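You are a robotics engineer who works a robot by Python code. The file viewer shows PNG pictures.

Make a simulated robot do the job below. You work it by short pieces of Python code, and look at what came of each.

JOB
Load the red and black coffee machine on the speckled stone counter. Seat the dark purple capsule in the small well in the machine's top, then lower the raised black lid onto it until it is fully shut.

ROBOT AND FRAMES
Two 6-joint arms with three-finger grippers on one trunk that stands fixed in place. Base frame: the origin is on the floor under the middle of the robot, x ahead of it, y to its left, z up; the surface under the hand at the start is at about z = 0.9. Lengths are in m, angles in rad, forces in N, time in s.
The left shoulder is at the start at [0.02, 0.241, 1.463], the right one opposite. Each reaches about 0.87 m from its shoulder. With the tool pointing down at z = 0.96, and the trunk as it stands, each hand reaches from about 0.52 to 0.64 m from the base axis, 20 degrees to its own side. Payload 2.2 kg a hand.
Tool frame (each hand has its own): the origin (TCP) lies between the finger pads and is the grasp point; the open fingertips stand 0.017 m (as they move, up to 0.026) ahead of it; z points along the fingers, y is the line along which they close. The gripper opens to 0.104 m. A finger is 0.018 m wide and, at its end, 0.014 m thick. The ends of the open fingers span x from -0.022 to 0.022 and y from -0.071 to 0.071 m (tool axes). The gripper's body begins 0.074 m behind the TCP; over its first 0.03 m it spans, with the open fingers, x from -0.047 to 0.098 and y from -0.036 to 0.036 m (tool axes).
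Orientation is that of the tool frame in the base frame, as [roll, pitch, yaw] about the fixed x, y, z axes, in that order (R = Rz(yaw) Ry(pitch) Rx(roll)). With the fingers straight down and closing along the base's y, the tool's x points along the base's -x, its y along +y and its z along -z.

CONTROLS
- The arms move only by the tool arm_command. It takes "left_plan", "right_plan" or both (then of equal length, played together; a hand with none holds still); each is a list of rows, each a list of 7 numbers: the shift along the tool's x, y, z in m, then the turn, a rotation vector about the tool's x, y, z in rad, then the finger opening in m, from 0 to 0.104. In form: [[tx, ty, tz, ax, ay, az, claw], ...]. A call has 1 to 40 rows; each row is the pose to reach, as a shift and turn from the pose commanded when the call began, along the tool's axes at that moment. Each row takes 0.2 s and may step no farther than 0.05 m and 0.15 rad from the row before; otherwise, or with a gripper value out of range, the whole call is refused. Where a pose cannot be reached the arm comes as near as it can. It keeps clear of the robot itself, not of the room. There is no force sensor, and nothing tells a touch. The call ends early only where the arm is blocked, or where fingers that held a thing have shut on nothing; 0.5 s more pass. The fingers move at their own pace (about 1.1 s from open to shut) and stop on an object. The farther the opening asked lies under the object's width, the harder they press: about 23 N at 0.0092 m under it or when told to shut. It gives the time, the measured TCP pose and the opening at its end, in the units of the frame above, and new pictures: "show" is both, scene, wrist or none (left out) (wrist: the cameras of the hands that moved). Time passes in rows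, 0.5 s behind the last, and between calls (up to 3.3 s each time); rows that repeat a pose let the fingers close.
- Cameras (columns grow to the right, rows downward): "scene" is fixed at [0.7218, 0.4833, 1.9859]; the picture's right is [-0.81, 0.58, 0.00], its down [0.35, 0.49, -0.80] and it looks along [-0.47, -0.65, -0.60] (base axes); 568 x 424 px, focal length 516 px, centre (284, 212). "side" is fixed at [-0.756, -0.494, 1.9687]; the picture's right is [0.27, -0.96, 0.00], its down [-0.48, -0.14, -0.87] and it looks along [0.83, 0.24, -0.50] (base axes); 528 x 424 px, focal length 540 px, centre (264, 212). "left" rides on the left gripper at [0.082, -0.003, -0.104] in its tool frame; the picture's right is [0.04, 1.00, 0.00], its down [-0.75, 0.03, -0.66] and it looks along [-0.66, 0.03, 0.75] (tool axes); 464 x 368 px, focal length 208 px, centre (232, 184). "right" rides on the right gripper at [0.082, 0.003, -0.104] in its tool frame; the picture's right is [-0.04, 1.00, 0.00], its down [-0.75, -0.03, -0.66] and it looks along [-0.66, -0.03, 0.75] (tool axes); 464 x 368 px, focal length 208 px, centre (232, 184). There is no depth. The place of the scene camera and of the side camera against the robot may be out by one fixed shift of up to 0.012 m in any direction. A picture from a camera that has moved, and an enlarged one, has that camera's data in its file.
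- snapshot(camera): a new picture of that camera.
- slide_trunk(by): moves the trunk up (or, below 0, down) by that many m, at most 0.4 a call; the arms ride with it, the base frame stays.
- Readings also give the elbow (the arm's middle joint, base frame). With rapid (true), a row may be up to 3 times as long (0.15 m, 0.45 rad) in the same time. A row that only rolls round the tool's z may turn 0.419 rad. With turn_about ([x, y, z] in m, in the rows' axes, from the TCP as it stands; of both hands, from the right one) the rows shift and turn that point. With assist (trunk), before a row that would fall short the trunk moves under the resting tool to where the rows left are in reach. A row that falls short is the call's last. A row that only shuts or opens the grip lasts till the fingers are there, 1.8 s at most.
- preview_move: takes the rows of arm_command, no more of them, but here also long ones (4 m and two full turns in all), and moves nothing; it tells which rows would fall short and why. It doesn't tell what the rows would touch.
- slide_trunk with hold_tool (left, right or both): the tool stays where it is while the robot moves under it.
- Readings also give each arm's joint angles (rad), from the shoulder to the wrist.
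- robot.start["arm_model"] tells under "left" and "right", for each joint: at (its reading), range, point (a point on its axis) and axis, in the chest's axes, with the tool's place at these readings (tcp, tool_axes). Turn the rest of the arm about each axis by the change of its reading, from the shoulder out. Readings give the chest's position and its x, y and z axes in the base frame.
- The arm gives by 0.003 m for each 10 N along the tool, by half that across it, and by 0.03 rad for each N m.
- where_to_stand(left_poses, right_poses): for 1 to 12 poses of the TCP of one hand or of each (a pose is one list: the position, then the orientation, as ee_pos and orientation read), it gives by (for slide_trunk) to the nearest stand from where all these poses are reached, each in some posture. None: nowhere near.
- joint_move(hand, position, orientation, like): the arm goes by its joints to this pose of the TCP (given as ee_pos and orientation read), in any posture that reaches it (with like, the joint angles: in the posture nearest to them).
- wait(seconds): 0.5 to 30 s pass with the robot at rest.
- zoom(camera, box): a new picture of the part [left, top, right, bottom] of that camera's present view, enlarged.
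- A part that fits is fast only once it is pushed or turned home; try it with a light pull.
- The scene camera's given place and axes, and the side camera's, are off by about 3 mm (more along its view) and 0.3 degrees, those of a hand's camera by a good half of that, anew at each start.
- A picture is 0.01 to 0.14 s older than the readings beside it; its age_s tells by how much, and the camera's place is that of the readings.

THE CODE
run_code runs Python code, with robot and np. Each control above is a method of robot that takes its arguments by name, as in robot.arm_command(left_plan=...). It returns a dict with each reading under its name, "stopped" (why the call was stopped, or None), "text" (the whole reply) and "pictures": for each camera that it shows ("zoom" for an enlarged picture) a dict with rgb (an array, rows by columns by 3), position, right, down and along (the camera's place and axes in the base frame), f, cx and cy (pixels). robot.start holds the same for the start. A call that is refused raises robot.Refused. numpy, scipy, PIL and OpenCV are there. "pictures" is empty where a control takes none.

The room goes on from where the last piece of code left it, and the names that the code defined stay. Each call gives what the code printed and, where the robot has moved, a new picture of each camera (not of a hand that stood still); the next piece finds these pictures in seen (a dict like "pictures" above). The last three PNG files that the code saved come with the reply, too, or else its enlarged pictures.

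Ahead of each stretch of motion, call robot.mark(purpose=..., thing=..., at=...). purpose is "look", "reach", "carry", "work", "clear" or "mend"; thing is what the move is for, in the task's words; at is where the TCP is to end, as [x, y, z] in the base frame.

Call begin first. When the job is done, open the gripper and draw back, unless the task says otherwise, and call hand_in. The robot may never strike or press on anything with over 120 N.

Request:
begin()

```text
The code runs in /workdir/runs/start0.
t: 0.0
left_ee_pos: [0.2658, 0.3301, 1.4631]
left_orientation: [-3.141, -0.002, 3.141]
left_opening: 0.1039
left_joint angles: [0.278, 2.56, 0.0, 2.264, -0.588, 1.26, -2.765]
left_elbow: [-0.0276, 0.4259, 1.7464]
right_ee_pos: [0.4169, -0.4691, 1.5164]
right_orientation: [-3.141, -0.001, 3.141]
right_opening: 0.1042
right_joint angles: [-0.173, 2.536, 0.0, 1.48, 2.543, -1.471, -0.052]
right_elbow: [0.0974, -0.4383, 1.7359]
trunk travel left (down, up): [-0.655, 0.087]
chest position: [0.0015, 0.0006, 1.4632]
chest axes: [[1.0, 0.0, -0.0018], [0.0, 1.0, 0.0], [0.0018, 0.0, 1.0]]
at 0 s; pictures: scene, right, left, side
```

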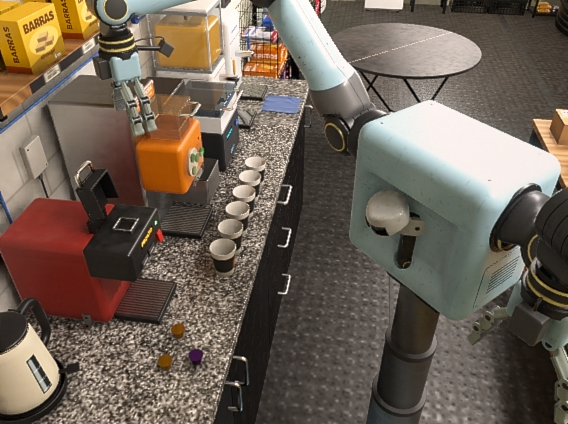

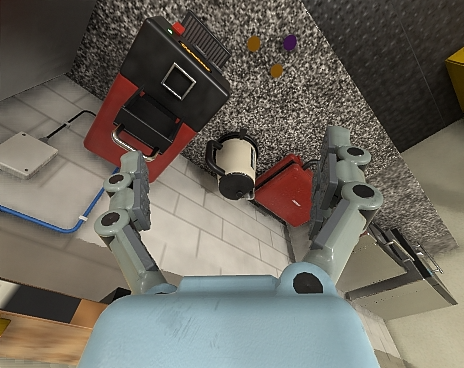

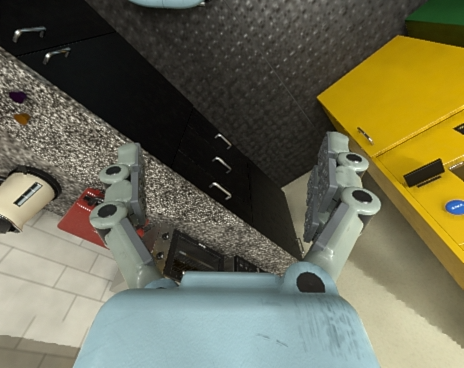

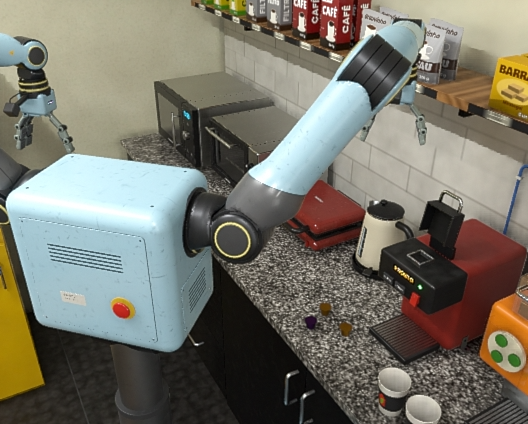

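```python
import json
from PIL import Image
print({k:v for k,v in robot.start.items() if k not in ('pictures',)})
for k,p in robot.start['pictures'].items():
    print(k,{a:b for a,b in p.items() if a!='rgb'})
z1=robot.zoom(camera='scene',box=[60,150,190,290])
z2=robot.zoom(camera='side',box=[370,180,500,320])
z3=robot.zoom(camera='right',box=[90,10,250,180])
for z in (z1,z2,z3):
    p=z['pictures']['zoom']; print(p['rgb'].shape,{a:b for a,b in p.items() if a!='rgb'})
```

```text
{'stopped': None, 'text': 't: 0.0\nleft_ee_pos: [0.2658, 0.3301, 1.4631]\nleft_orientation: [-3.141, -0.002, 3.141]\nleft_opening: 0.1039\nleft_joint angles: [0.278, 2.56, 0.0, 2.264, -0.588, 1.26, -2.765]\nleft_elbow: [-0.0276, 0.4259, 1.7464]\nright_ee_pos: [0.4169, -0.4691, 1.5164]\nright_orientation: [-3.141, -0.001, 3.141]\nright_opening: 0.1042\nright_joint angles: [-0.173, 2.536, 0.0, 1.48, 2.543, -1.471, -0.052]\nright_elbow: [0.0974, -0.4383, 1.7359]\ntrunk travel left (down, up): [-0.655, 0.087]\nchest position: [0.0015, 0.0006, 1.4632]\nchest axes: [[1.0, 0.0, -0.0018], [0.0, 1.0, 0.0], [0.0018, 0.0, 1.0]]', 't': 0.0, 'left_ee_pos': [0.2658, 0.3301, 1.4631], 'left_orientation': [-3.141, -0.002, 3.141], 'left_opening': 0.1039, 'left_joint angles': [0.278, 2.56, 0.0, 2.264, -0.588, 1.26, -2.765], 'left_elbow': [-0.0276, 0.4259, 1.7464], 'right_ee_pos': [0.4169, -0.4691, 1.5164], 'right_orientation': [-3.141, -0.001, 3.141], 'right_opening': 0.1042, 'right_joint angles': [-0.173, 2.536, 0.0, 1.48, 2.543, -1.471, -0.052], 'right_elbow': [0.0974, -0.4383, 1.7359], 'trunk travel left (down, up)': [-0.655, 0.087], 'chest position': [0.0015, 0.0006, 1.4632], 'chest axes': [[1.0, 0.0, -0.0018], [0.0, 1.0, 0.0], [0.0018, 0.0, 1.0]], 'arm_model': {'left': {'at': [0.27681, 2.56005, 0.0, 2.26369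, -0.588, 1.26065, -2.76443], 'range': [[-1.15192, 2.96706], [-0.40143, 2.56563], [0.0, 0.0], [0.03491, 2.51327], [-2.86234, 2.86234], [-2.00713, 2.00713], [-3.00197, 3.00197]], 'point': [[0.0197, 0.1702, 0.0002], [0.0197, 0.2412, 0.0002], [-0.0039, 0.2978, 0.083], [-0.0295, 0.4298, 0.2844], [0.0737, 0.407, 0.2778], [0.2645, 0.3314, 0.2126], [0.2646, 0.3314, 0.1576]], 'axis': [[0.0, -1.0, 0.0], [0.9618, 0.0, 0.2736], [0.0, 0.0, 0.0], [0.1503, 0.8356, -0.5284], [-0.886, 0.3509, 0.3029], [0.3683, 0.9297, 0.0002], [-0.0022, 0.0006, 1.0]], 'slides': [False, False, False, False, False, False, False], 'tcp': [0.265, 0.3313, 0.0004], 'tool_axes': [[-1.0, 0.0001, -0.0022], [0.0001, 1.0, -0.0006], [0.0022, -0.0006, -1.0]]}, 'right': {'at': [-0.17261, 2.53614, 0.0, 1.47952, 2.54312, -1.47201, -0.05253], 'range': [[-1.15192, 2.96706], [-0.40143, 2.56563], [0.0, 0.0], [0.03491, 2.51327], [-2.86234, 2.86234], [-2.00713, 2.00713], [-3.00197, 3.00197]], 'point': [[0.0197, -0.1702, 0.0003], [0.0197, -0.2412, 0.0003], [0.0342, -0.2998, 0.0837], [0.0981, -0.4365, 0.273], [0.2004, -0.459, 0.2882], [0.4145, -0.4702, 0.2673], [0.4146, -0.4702, 0.2123]], 'axis': [[0.0, -1.0, 0.0], [-0.9852, 0.0, 0.1716], [0.0, 0.0, 0.0], [0.0977, 0.8222, 0.5607], [0.9939, -0.0519, -0.0969], [-0.0522, -0.9986, 0.0], [0.0016, 0.0, -1.0]], 'slides': [False, False, False, False, False, False, False], 'tcp': [0.4148, -0.4702, 0.0552], 'tool_axes': [[-1.0, -0.0003, -0.0016], [-0.0003, 1.0, 0.0], [0.0016, 0.0, -1.0]]}}}
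scene {'position': array([0.7218, 0.4833, 1.9859]), 'right': array([-0.8115,  0.5843,  0.    ]), 'down': array([ 0.3526,  0.4897, -0.7974]), 'along': array([-0.4659, -0.6471, -0.6035]), 'f': 516.4, 'cx': 284.0, 'cy': 212.0, 'age_s': 0.051}
right {'position': array([ 0.3354, -0.4666,  1.6205]), 'right': array([ 4.040e-02,  9.992e-01, -6.000e-04]), 'down': array([ 0.7537, -0.0301,  0.6566]), 'along': array([ 0.6561, -0.0269, -0.7543]), 'f': 207.8, 'cx': 232.0, 'cy': 184.0, 'age_s': 0.036}
left {'position': array([0.1842, 0.3267, 1.5673]), 'right': array([-0.039 ,  0.9992, -0.    ]), 'down': array([0.7548, 0.0295, 0.6553]), 'along': array([ 0.6548,  0.0256, -0.7554]), 'f': 207.8, 'cx': 232.0, 'cy': 184.0, 'age_s': 0.045}
side {'position': array([-0.756 , -0.494 ,  1.9687]), 'right': array([ 0.2742, -0.9617,  0.    ]), 'down': array([-0.4815, -0.1373, -0.8656]), 'along': array([ 0.8324,  0.2374, -0.5007]), 'f': 539.9, 'cx': 264.0, 'cy': 212.0, 'age_s': 0.035}
(424, 568, 3) {'position': array([0.7218, 0.4833, 1.9859]), 'right': array([-0.8115,  0.5843,  0.    ]), 'down': array([ 0.3526,  0.4897, -0.7974]), 'along': array([-0.4659, -0.6471, -0.6035]), 'f': 1564.1, 'cx': 765.5, 'cy': 187.8, 'age_s': 0.051}
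(424, 528, 3) {'position': array([-0.756 , -0.494 ,  1.9687]), 'right': array([ 0.2742, -0.9617,  0.    ]), 'down': array([-0.4815, -0.1373, -0.8656]), 'along': array([ 0.8324,  0.2374, -0.5007]), 'f': 1635.2, 'cx': -253.9, 'cy': 96.9, 'age_s': 0.035}
(368, 464, 3) {'position': array([ 0.3354, -0.4666,  1.6205]), 'right': array([ 4.040e-02,  9.992e-01, -6.000e-04]), 'down': array([ 0.7537, -0.0301,  0.6566]), 'along': array([ 0.6561, -0.0269, -0.7543]), 'f': 449.8, 'cx': 366.2, 'cy': 376.7, 'age_s': 0.036}
at 0 s; pictures: 002_zoom.png, 003_zoom.png, 004_zoom.png
```

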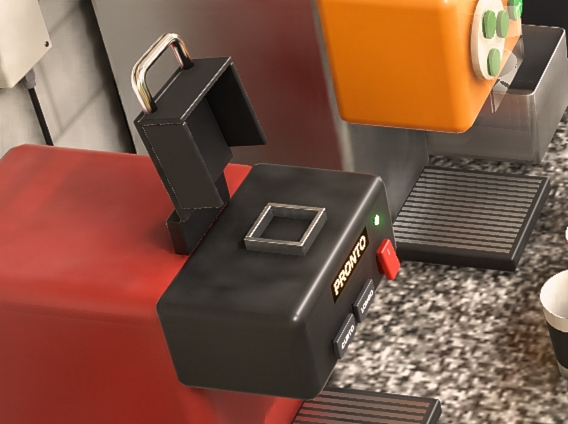

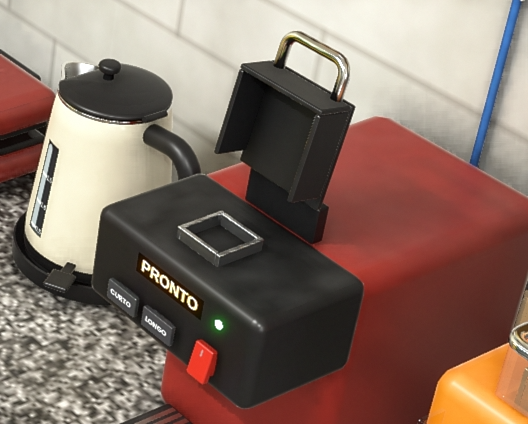

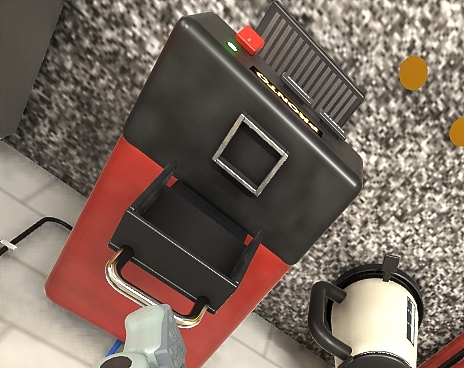

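```python
Z={}
def zm(name,cam,box):
    Z[name]=robot.zoom(camera=cam,box=box)['pictures']['zoom']; return Z[name]
Z['m_scene']=z1['pictures']['zoom'];Z['m_side']=z2['pictures']['zoom'];Z['m_right']=z3['pictures']['zoom']
def ray(p,u,v):
    d=np.array(p['along'])+np.array(p['right'])*(u-p['cx'])/p['f']+np.array(p['down'])*(v-p['cy'])/p['f']
    return np.array(p['position']),d/np.linalg.norm(d)
def tri(*obs):
    A=np.zeros((3,3));b=np.zeros(3);rs=[]
    for p,u,v in obs:
        o,d=ray(p,u,v);M=np.eye(3)-np.outer(d,d);A+=M;b+=M@o;rs.append((o,M))
    x=np.linalg.solve(A,b)
    return x,[round(float(np.linalg.norm(M@(x-o))),4) for o,M in rs]
def proj(p,x):
    d=np.array(x)-p['position'];z=d@p['along']
    return np.array([p['cx']+p['f']*(d@p['right'])/z,p['cy']+p['f']*(d@p['down'])/z])
def onz(p,u,v,z):
    o,d=ray(p,u,v);return o+d*(z-o[2])/d[2]
def save(p,name,s=2):
    im=Image.fromarray(p['rgb']);im.resize((im.width*s,im.height*s),Image.LANCZOS).save(name)
save(zm('w_scene','scene',[96,202,156,247]),'a.png')
save(zm('w_side','side',[390,234,450,282]),'b.png')
save(zm('w_right','right',[148,57,208,105]),'c.png')
```

```text
at 0 s; pictures: a.png, b.png, c.png
```

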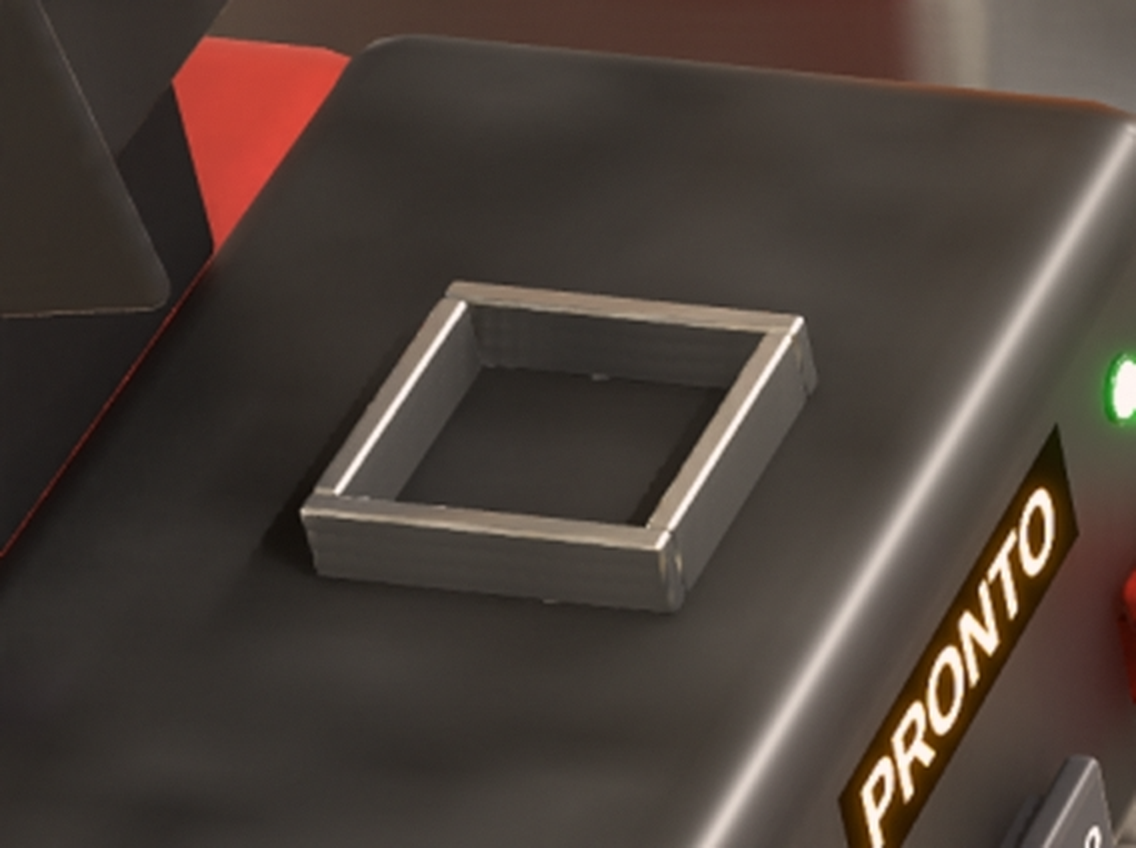

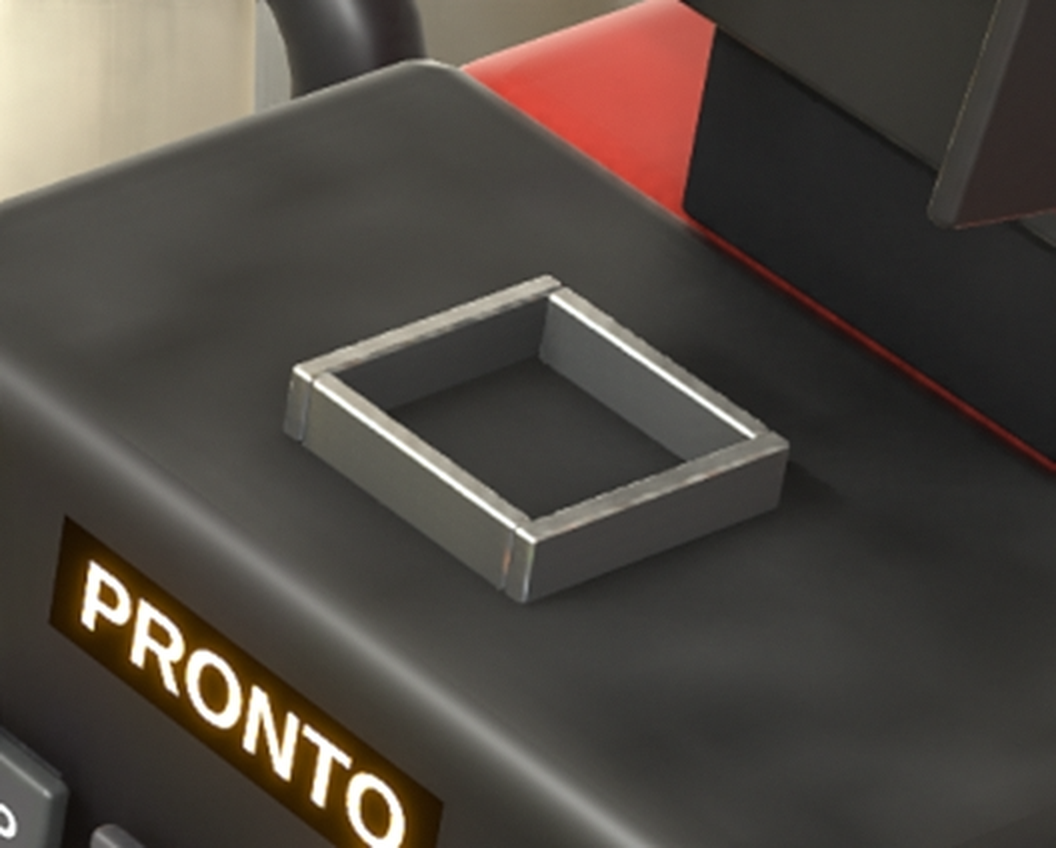

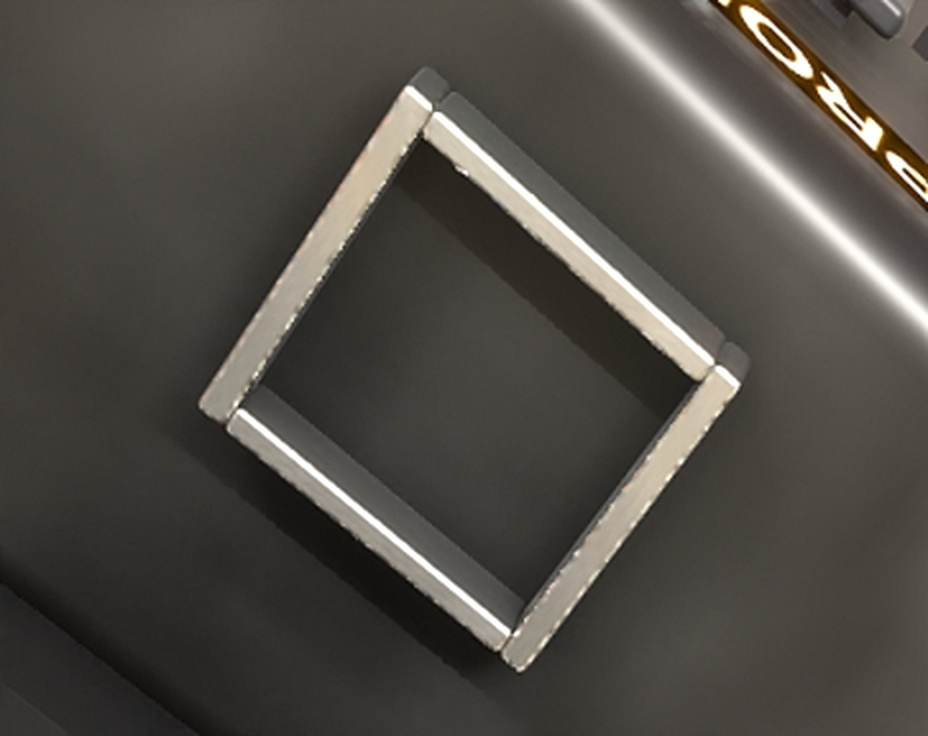

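```python
save(zm('c_scene','scene',[150,320,220,372]),'d.png')
save(zm('c_side','side',[295,295,360,347]),'e.png')
save(zm('c_right','right',[240,28,310,84]),'f.png')
```

```text
at 0 s; pictures: d.png, e.png, f.png
```

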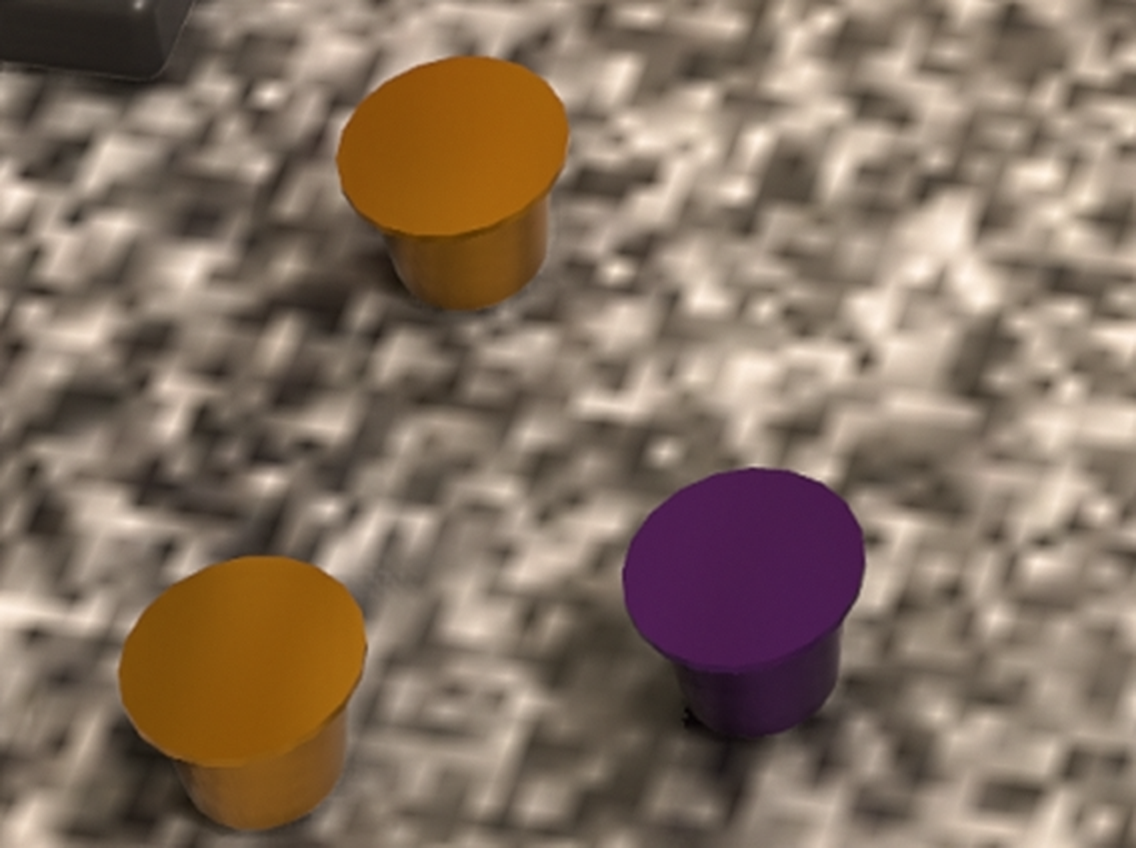

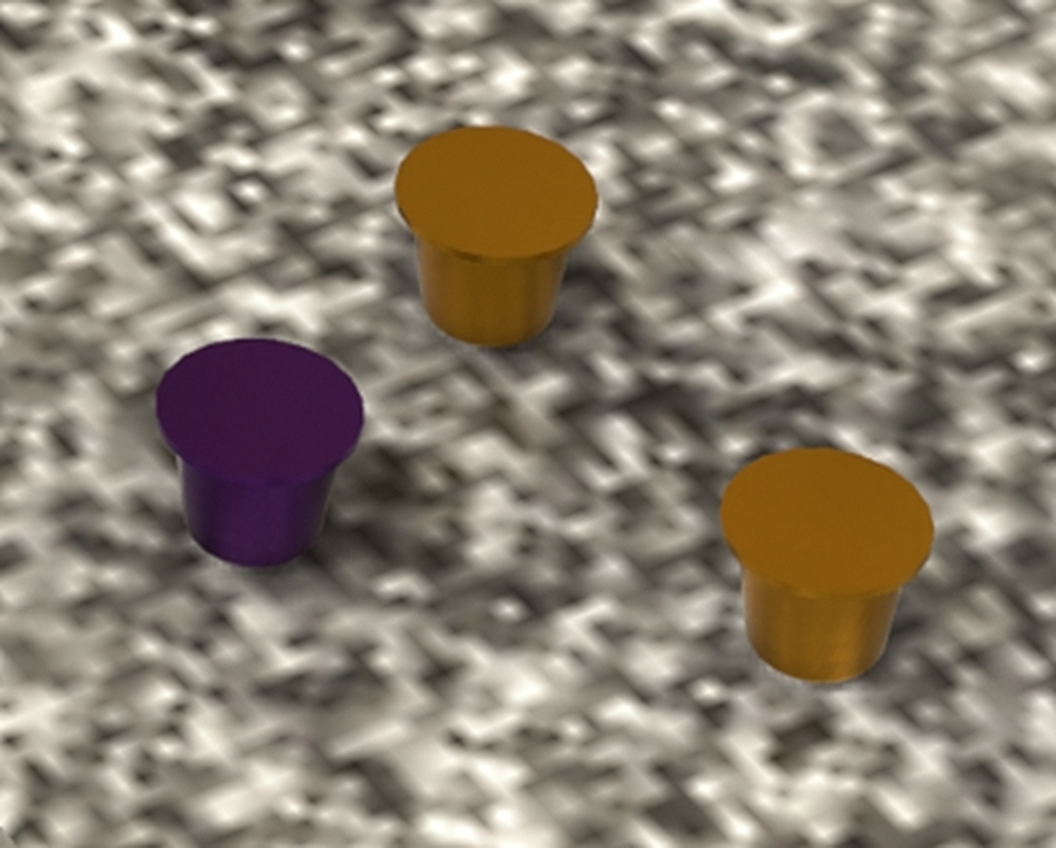

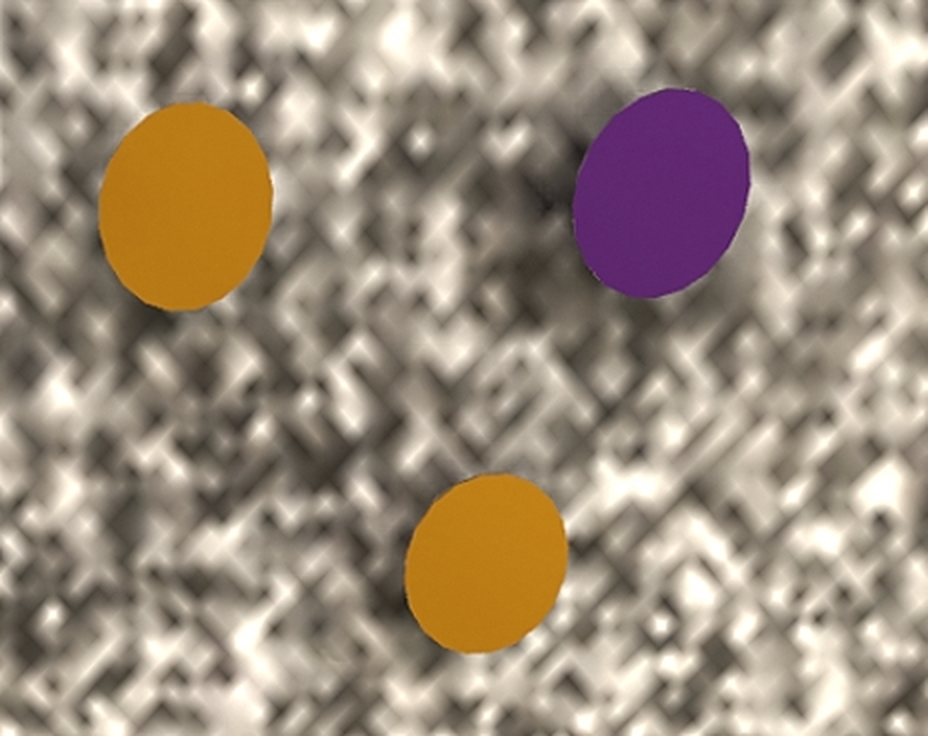

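```python
np.set_printoptions(precision=4,suppress=True)
def T(pre,sc=None,si=None,ri=None,s=2):
    obs=[]
    for n,uv in (('scene',sc),('side',si),('right',ri)):
        if uv is not None: obs.append((Z[pre+'_'+n],uv[0]/s,uv[1]/s))
    return tri(*obs)
Wd={'FL':((670,548),(292,367),(742,381)),'FR':((804,317),(533,543),(409,83)),'BR':((453,281),(790,443),(198,406)),'BL':((300,511),(549,274),(521,673))}
for k,v in Wd.items():
    print(k,T('w',*v),T('w',v[0],v[1]),T('w',v[0],None,v[2]),T('w',None,v[1],v[2]))
Cd={'purple':((744,567),(260,410),(662,193)),'o1':((453,145),(827,520),(186,206)),'o2':((243,658),(497,192),(487,563))}
for k,v in Cd.items():
    print(k,T('c',*v),T('c',v[0],v[1]),T('c',v[0],None,v[2]),T('c',None,v[1],v[2]))
save(zm('l_scene','scene',[50,155,160,237]),'a.png')
save(zm('l_side','side',[400,185,495,262]),'b.png')
save(zm('l_right','right',[100,82,205,166]),'c.png')
```

```text
FL (array([ 0.4495, -0.5375,  1.1788]), [0.0012, 0.0056, 0.0047]) (array([ 0.4497, -0.5339,  1.1794]), [0.0029, 0.0029]) (array([ 0.4497, -0.5424,  1.1764]), [0.0006, 0.0006]) (array([ 0.449 , -0.5372,  1.1785]), [0.0051, 0.0051])
FR (array([ 0.4149, -0.573 ,  1.1787]), [0.002, 0.0058, 0.0045]) (array([ 0.4155, -0.5697,  1.179 ]), [0.0034, 0.0034]) (array([ 0.415 , -0.5783,  1.1763]), [0.0001, 0.0001]) (array([ 0.4137, -0.5724,  1.1787]), [0.0051, 0.0051])
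BR (array([ 0.4502, -0.608 ,  1.1791]), [0.0021, 0.006, 0.0048]) (array([ 0.451 , -0.6046,  1.1792]), [0.0035, 0.0035]) (array([ 0.4505, -0.614 ,  1.1762]), [0.0, 0.0]) (array([ 0.4483, -0.6072,  1.18  ]), [0.0053, 0.0053])
BL (array([ 0.4854, -0.5731,  1.1787]), [0.0017, 0.0058, 0.0049]) (array([ 0.486 , -0.5695,  1.1791]), [0.0032, 0.0032]) (array([ 0.4859, -0.5786,  1.176 ]), [0.0003, 0.0003]) (array([ 0.4838, -0.5725,  1.1794]), [0.0053, 0.0053])
purple (array([ 0.4249, -0.3037,  0.9222]), [0.0019, 0.0057, 0.0042]) (array([ 0.4244, -0.3008,  0.9244]), [0.0033, 0.0033]) (array([ 0.4251, -0.3074,  0.9206]), [0.0006, 0.0006]) (array([ 0.4262, -0.3023,  0.9187]), [0.0048, 0.0048])
o1 (array([ 0.4236, -0.4047,  0.9229]), [0.0018, 0.006, 0.0045]) (array([ 0.4235, -0.4014,  0.9247]), [0.0034, 0.0034]) (array([ 0.4237, -0.4089,  0.9205]), [0.0002, 0.0002]) (array([ 0.4239, -0.4039,  0.9209]), [0.0052, 0.0052])
o2 (array([ 0.4948, -0.3335,  0.9223]), [0.0017, 0.0058, 0.0045]) (array([ 0.4942, -0.3303,  0.9245]), [0.0032, 0.0032]) (array([ 0.4951, -0.3375,  0.9202]), [0.0006, 0.0006]) (array([ 0.4962, -0.3324,  0.919 ]), [0.005, 0.005])
at 0 s; pictures: a.png, b.png, c.png
```

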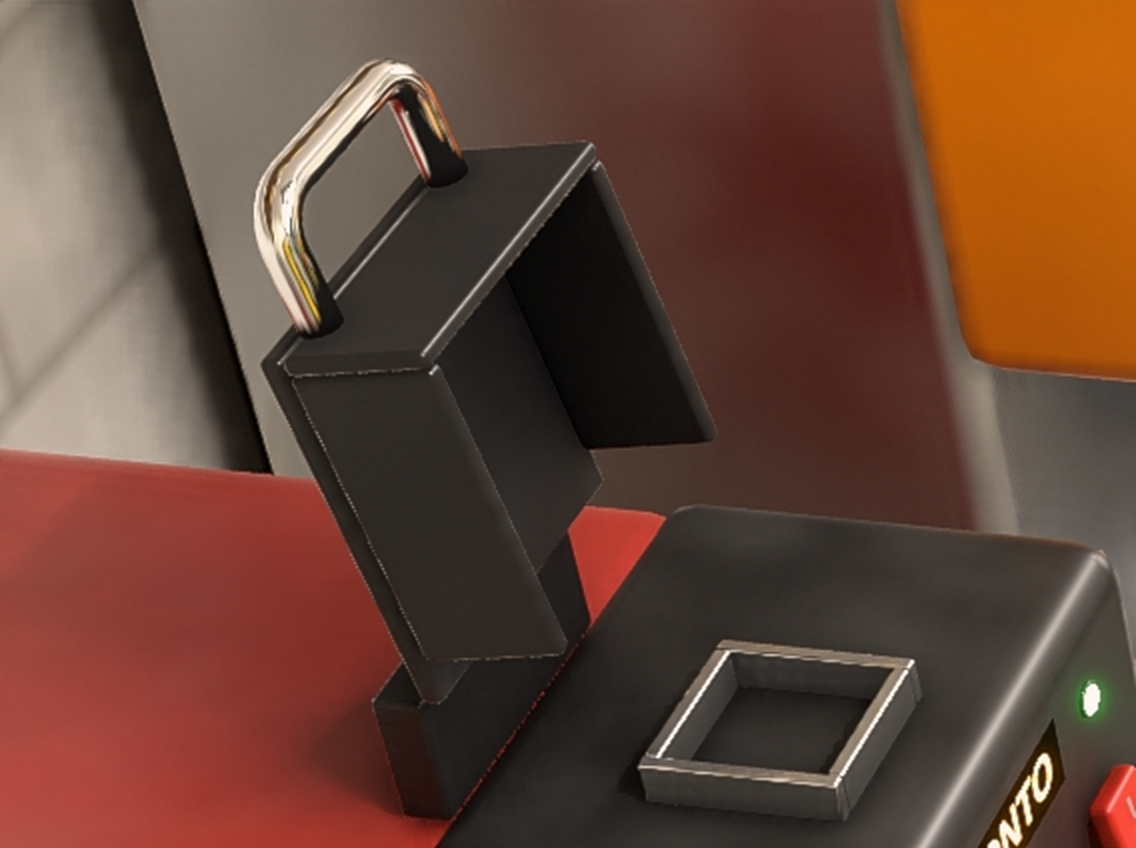

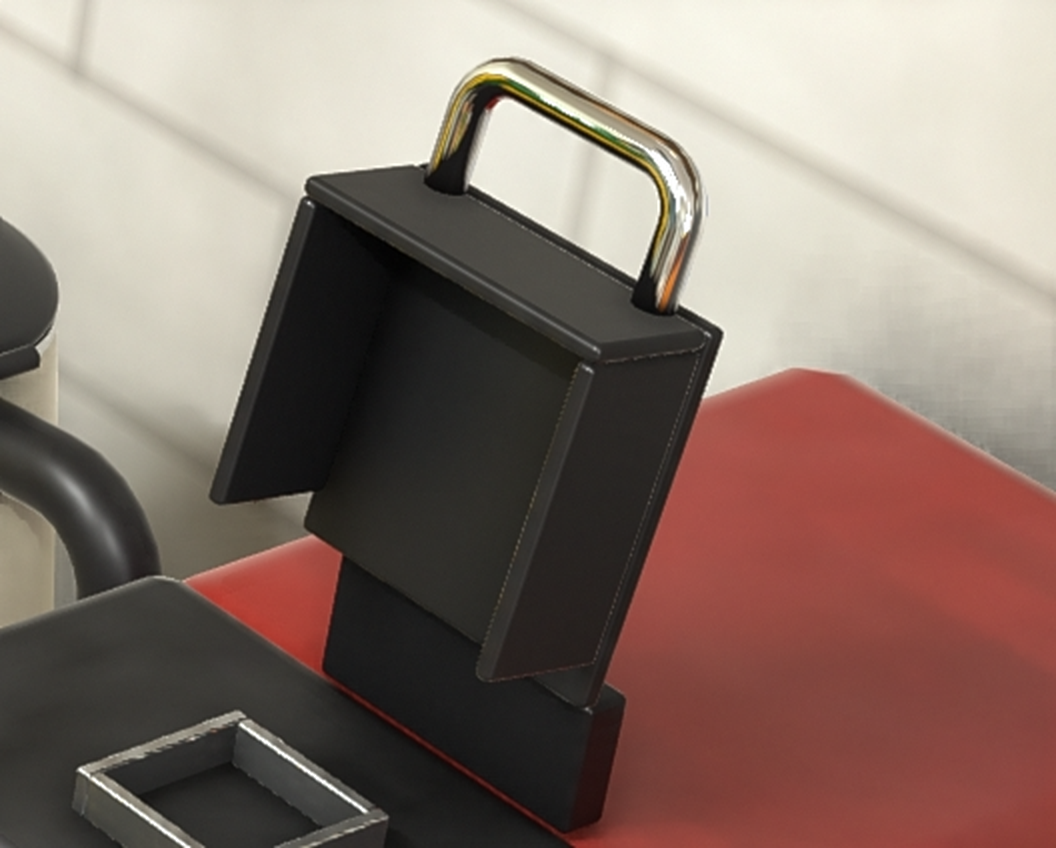

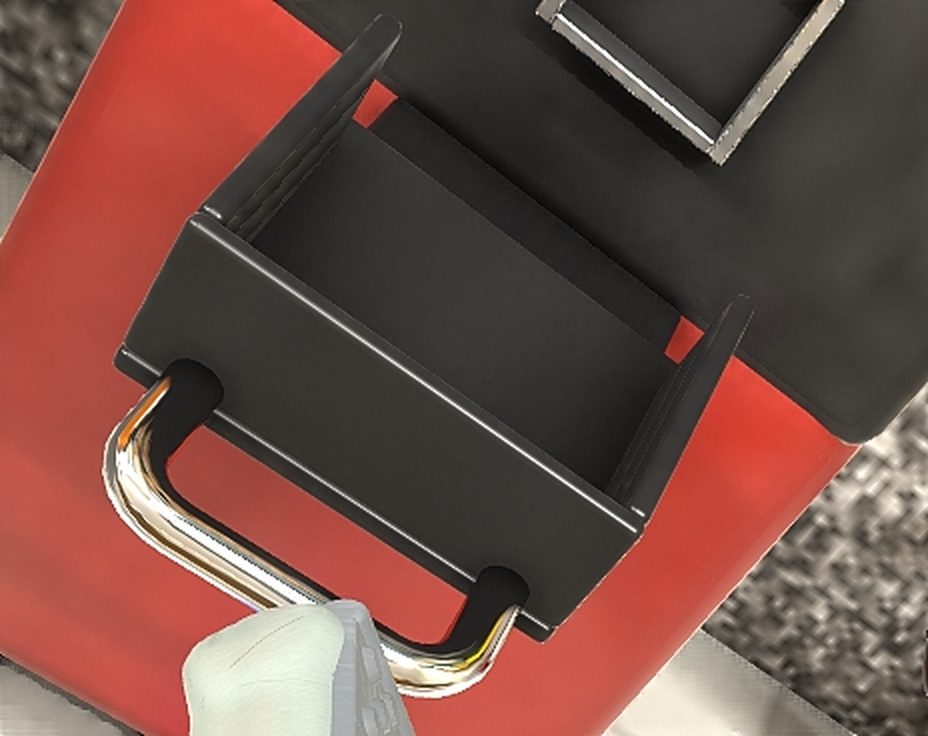

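```python
save(zm('c_left','left',[0,82,60,130]),'a.png')
save(zm('g_scene','scene',[85,30,205,145]),'b.png')
save(zm('g_side','side',[345,70,445,150]),'c.png')
Ld={'lipL':((425,362),(306,182),(641,533)),'lipR':((594,144),(598,355),(192,215)),'skirtL':((564,655),(213,500),(748,297)),'skirtR':((716,438),(484,681),(388,16)),
'topL':((262,362),(424,164),(546,641)),'topR':(None,(723,331),(114,362)),'legL':((318,322),(446,184),(500,592)),'legR':((445,172),(655,305),(192,390)),
'blockFL':((445,819),(323,668),(681,318)),'blockFR':((591,620),(564,832),(396,98)),'plateL':((436,704),(306,525),None),'plateR':((603,480),(588,708),None)}
for k,v in Ld.items():
    print(k,T('l',*v))
```

```text
lipL (array([ 0.5094, -0.569 ,  1.3088]), [0.0012, 0.0058, 0.0052])
lipR (array([ 0.4457, -0.6317,  1.31  ]), [0.0024, 0.0058, 0.0046])
skirtL (array([ 0.4982, -0.5601,  1.2269]), [0.0015, 0.0058, 0.0053])
skirtR (array([ 0.4369, -0.6213,  1.2276]), [0.0019, 0.006, 0.0051])
topL (array([ 0.5369, -0.5962,  1.3039]), [0.0025, 0.0064, 0.005])
topR (array([ 0.4701, -0.6577,  1.3067]), [0.0047, 0.0047])
legL (array([ 0.5226, -0.6006,  1.3069]), [0.002, 0.0064, 0.0052])
legR (array([ 0.4777, -0.6451,  1.3072]), [0.0021, 0.0061, 0.005])
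blockFL (array([ 0.5272, -0.5936,  1.1682]), [0.0023, 0.0062, 0.0048])
blockFR (array([ 0.4702, -0.6489,  1.1691]), [0.0022, 0.0063, 0.0053])
plateL (array([ 0.5248, -0.5797,  1.2093]), [0.0031, 0.0031])
plateR (array([ 0.4607, -0.6432,  1.2097]), [0.003, 0.003])
at 0 s; pictures: a.png, b.png, c.png
```

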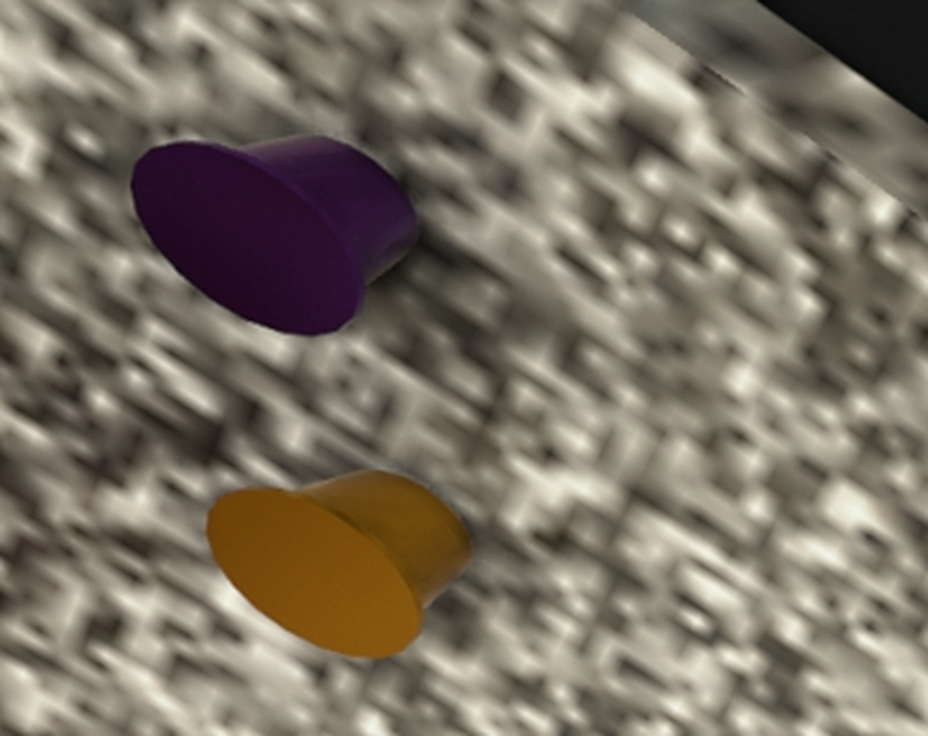

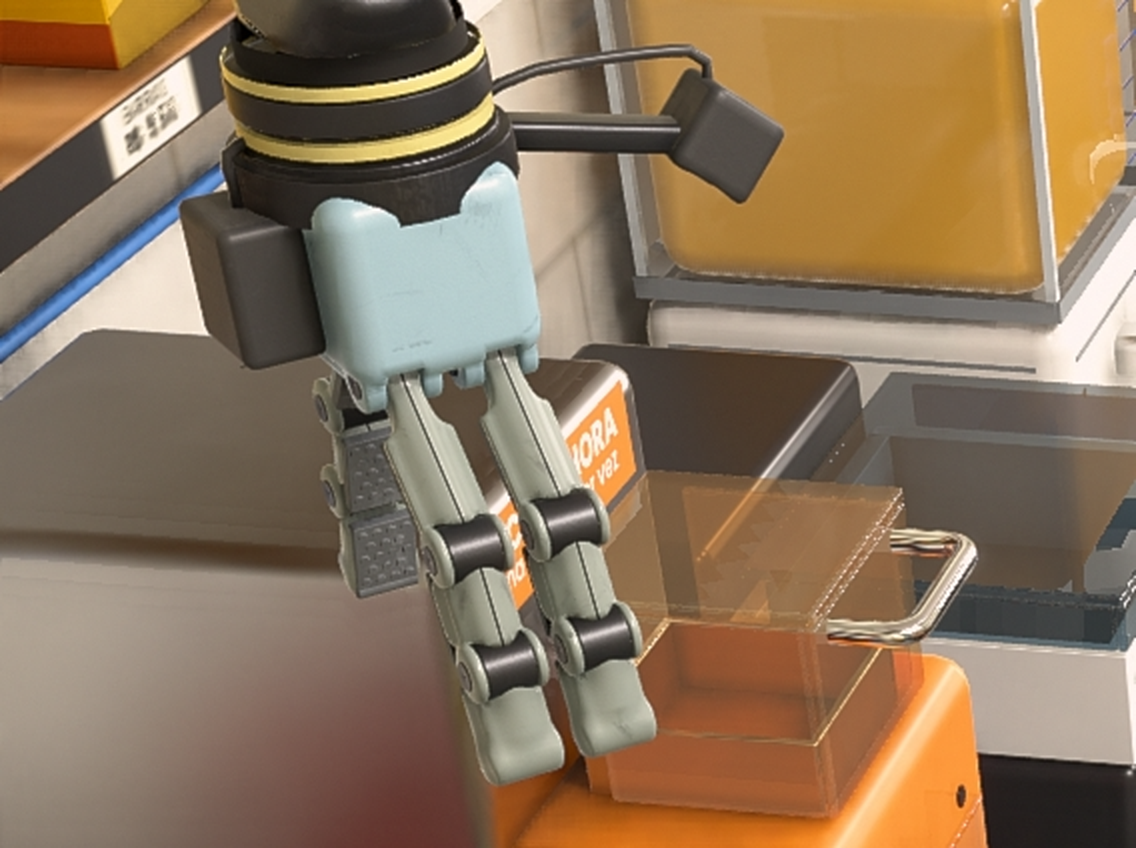

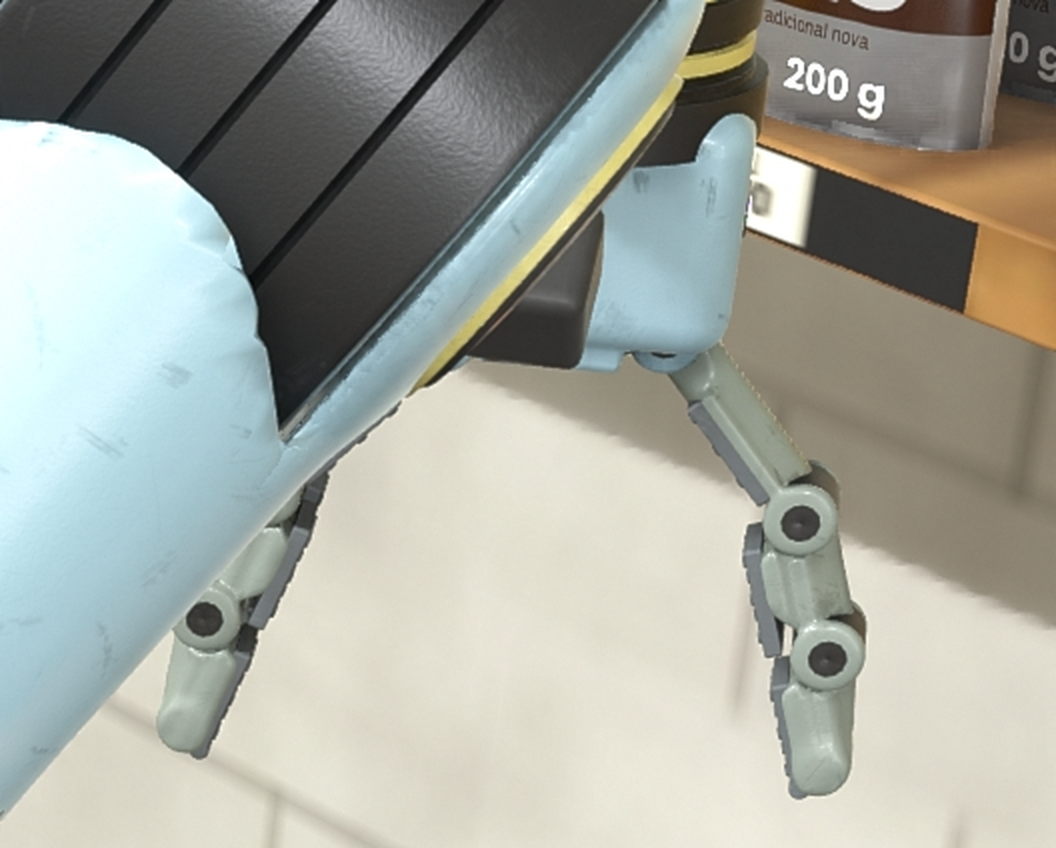

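```python
from scipy.optimize import least_squares
from scipy.spatial.transform import Rotation as Rot
OBS=[] # (point, camname, pic, u, v)
for pre,D in (('w',Wd),('c',Cd),('l',Ld)):
    for k,v in D.items():
        for n,uv in zip(('scene','side','right'),v):
            if uv is not None: OBS.append((k,n,Z[pre+'_'+n],uv[0]/2,uv[1]/2))
OBS+= [('purple','left',Z['c_left'],247/2,239/2),('o2','left',Z['c_left'],314/2,573/2)]
def corr(p,c,n):
    B=np.array([p['right'],p['down'],p['along']]).T
    q=dict(p)
    B2=B@Rot.from_rotvec(c[3:6]).as_matrix()
    q['position']=np.array(p['position'])+B@c[:3]+(c[6:9] if n in('scene','side') else 0)
    q['right'],q['down'],q['along']=B2.T
    return q
CN=['scene','side','right','left']
def bundle():
    names=sorted({o[0] for o in OBS})
    X0=[tri(*[(o[2],o[3],o[4]) for o in OBS if o[0]==k])[0] for k in names]
    def un(x):
        sh=x[24:27]
        return {n:np.r_[x[6*i:6*i+6],sh] for i,n in enumerate(CN)},dict(zip(names,x[27:].reshape(-1,3)))
    def res(x):
        C,P=un(x);r=[]
        for k,n,p,u,v in OBS:
            o,d=ray(corr(p,C[n],n),u,v);e=P[k]-o;r+=list((e-d*(e@d))/0.0005)
        for n in CN:
            s=1 if n in('scene','side') else .55
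            r+=list(C[n][:3]/(0.0025*s))+list(C[n][3:6]/(0.004*s))
        r+=list(x[24:27]/0.006)
        return np.array(r)
    s=least_squares(res,np.r_[np.zeros(27),np.ravel(X0)])
    print('cost',s.cost)
    return un(s.x)
C,P=bundle()
for k in C: print(k,C[k])
W=np.mean([P[k] for k in Wd],0)
fw=(P['FL']+P['FR']-P['BL']-P['BR']);lat=P['lipL']-P['lipR']+P['skirtL']-P['skirtR']+P['FL']-P['FR']+P['BL']-P['BR']+P['blockFL']-P['blockFR']
print(np.degrees(np.arctan2(fw[1],fw[0])),np.degrees(np.arctan2(lat[1],lat[0])))
a=np.arctan2(lat[1],lat[0]);Lw=np.array([np.cos(a),np.sin(a),0]);Fw=np.array([-np.sin(a),np.cos(a),0])
def mf(x): return np.array([(x-W)@Fw,(x-W)@Lw,x[2]])
print('W',W)
for k in P: print(k,P[k],mf(P[k]))
save(zm('s_scene','scene',[0,0,200,150]),'a.png')
save(zm('s_side','side',[328,0,528,160]),'b.png')
save(robot.start['pictures']['right'],'c.png')
```

```text
cost 14.350287395727724
scene [-0.0009 -0.      0.0016 -0.0002  0.0022  0.0006 -0.001  -0.0075 -0.0001]
side [-0.0003 -0.0008 -0.0005  0.0015  0.0022 -0.0014 -0.001  -0.0075 -0.0001]
right [-0.0002 -0.0002 -0.0005  0.0005  0.0009 -0.0014 -0.001  -0.0075 -0.0001]
left [ 0.0005  0.0003  0.0006 -0.0009  0.0018 -0.0002 -0.001  -0.0075 -0.0001]
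135.20393154008792 44.989197149677324
W [ 0.4487 -0.5774  1.1812]
BL [ 0.484  -0.5776  1.1811] [-0.0251  0.0249  1.1811]
BR [ 0.4489 -0.6126  1.1812] [-0.025  -0.0247  1.1812]
FL [ 0.4481 -0.542   1.1814] [0.0255 0.0247 1.1814]
FR [ 0.4137 -0.5776  1.181 ] [ 0.0247 -0.0249  1.181 ]
blockFL [ 0.5256 -0.5981  1.1707] [-0.069   0.0398  1.1707]
blockFR [ 0.4689 -0.6536  1.1711] [-0.0681 -0.0395  1.1711]
legL [ 0.5213 -0.6052  1.3087] [-0.071   0.0317  1.3087]
legR [ 0.4767 -0.65    1.3085] [-0.0711 -0.0315  1.3085]
lipL [ 0.508  -0.5735  1.3108] [-0.0392  0.0448  1.3108]
lipR [ 0.4447 -0.6366  1.3112] [-0.039  -0.0446  1.3112]
o1 [ 0.4222 -0.4097  0.927 ] [0.1374 0.0999 0.927 ]
o2 [ 0.493  -0.3388  0.9268] [0.1374 0.2    0.9268]
plateL [ 0.5227 -0.5879  1.2114] [-0.0597  0.0449  1.2114]
plateR [ 0.4586 -0.6513  1.2117] [-0.0592 -0.0452  1.2117]
purple [ 0.4235 -0.3091  0.9268] [0.2075 0.1719 0.9268]
skirtL [ 0.4968 -0.5646  1.2293] [-0.0249  0.0431  1.2293]
skirtR [ 0.4357 -0.626   1.2293] [-0.0252 -0.0435  1.2293]
topL [ 0.5356 -0.6007  1.3057] [-0.0779  0.045   1.3057]
topR [ 0.4727 -0.6643  1.3057] [-0.0784 -0.0444  1.3057]
at 0 s; pictures: a.png, b.png, c.png
```

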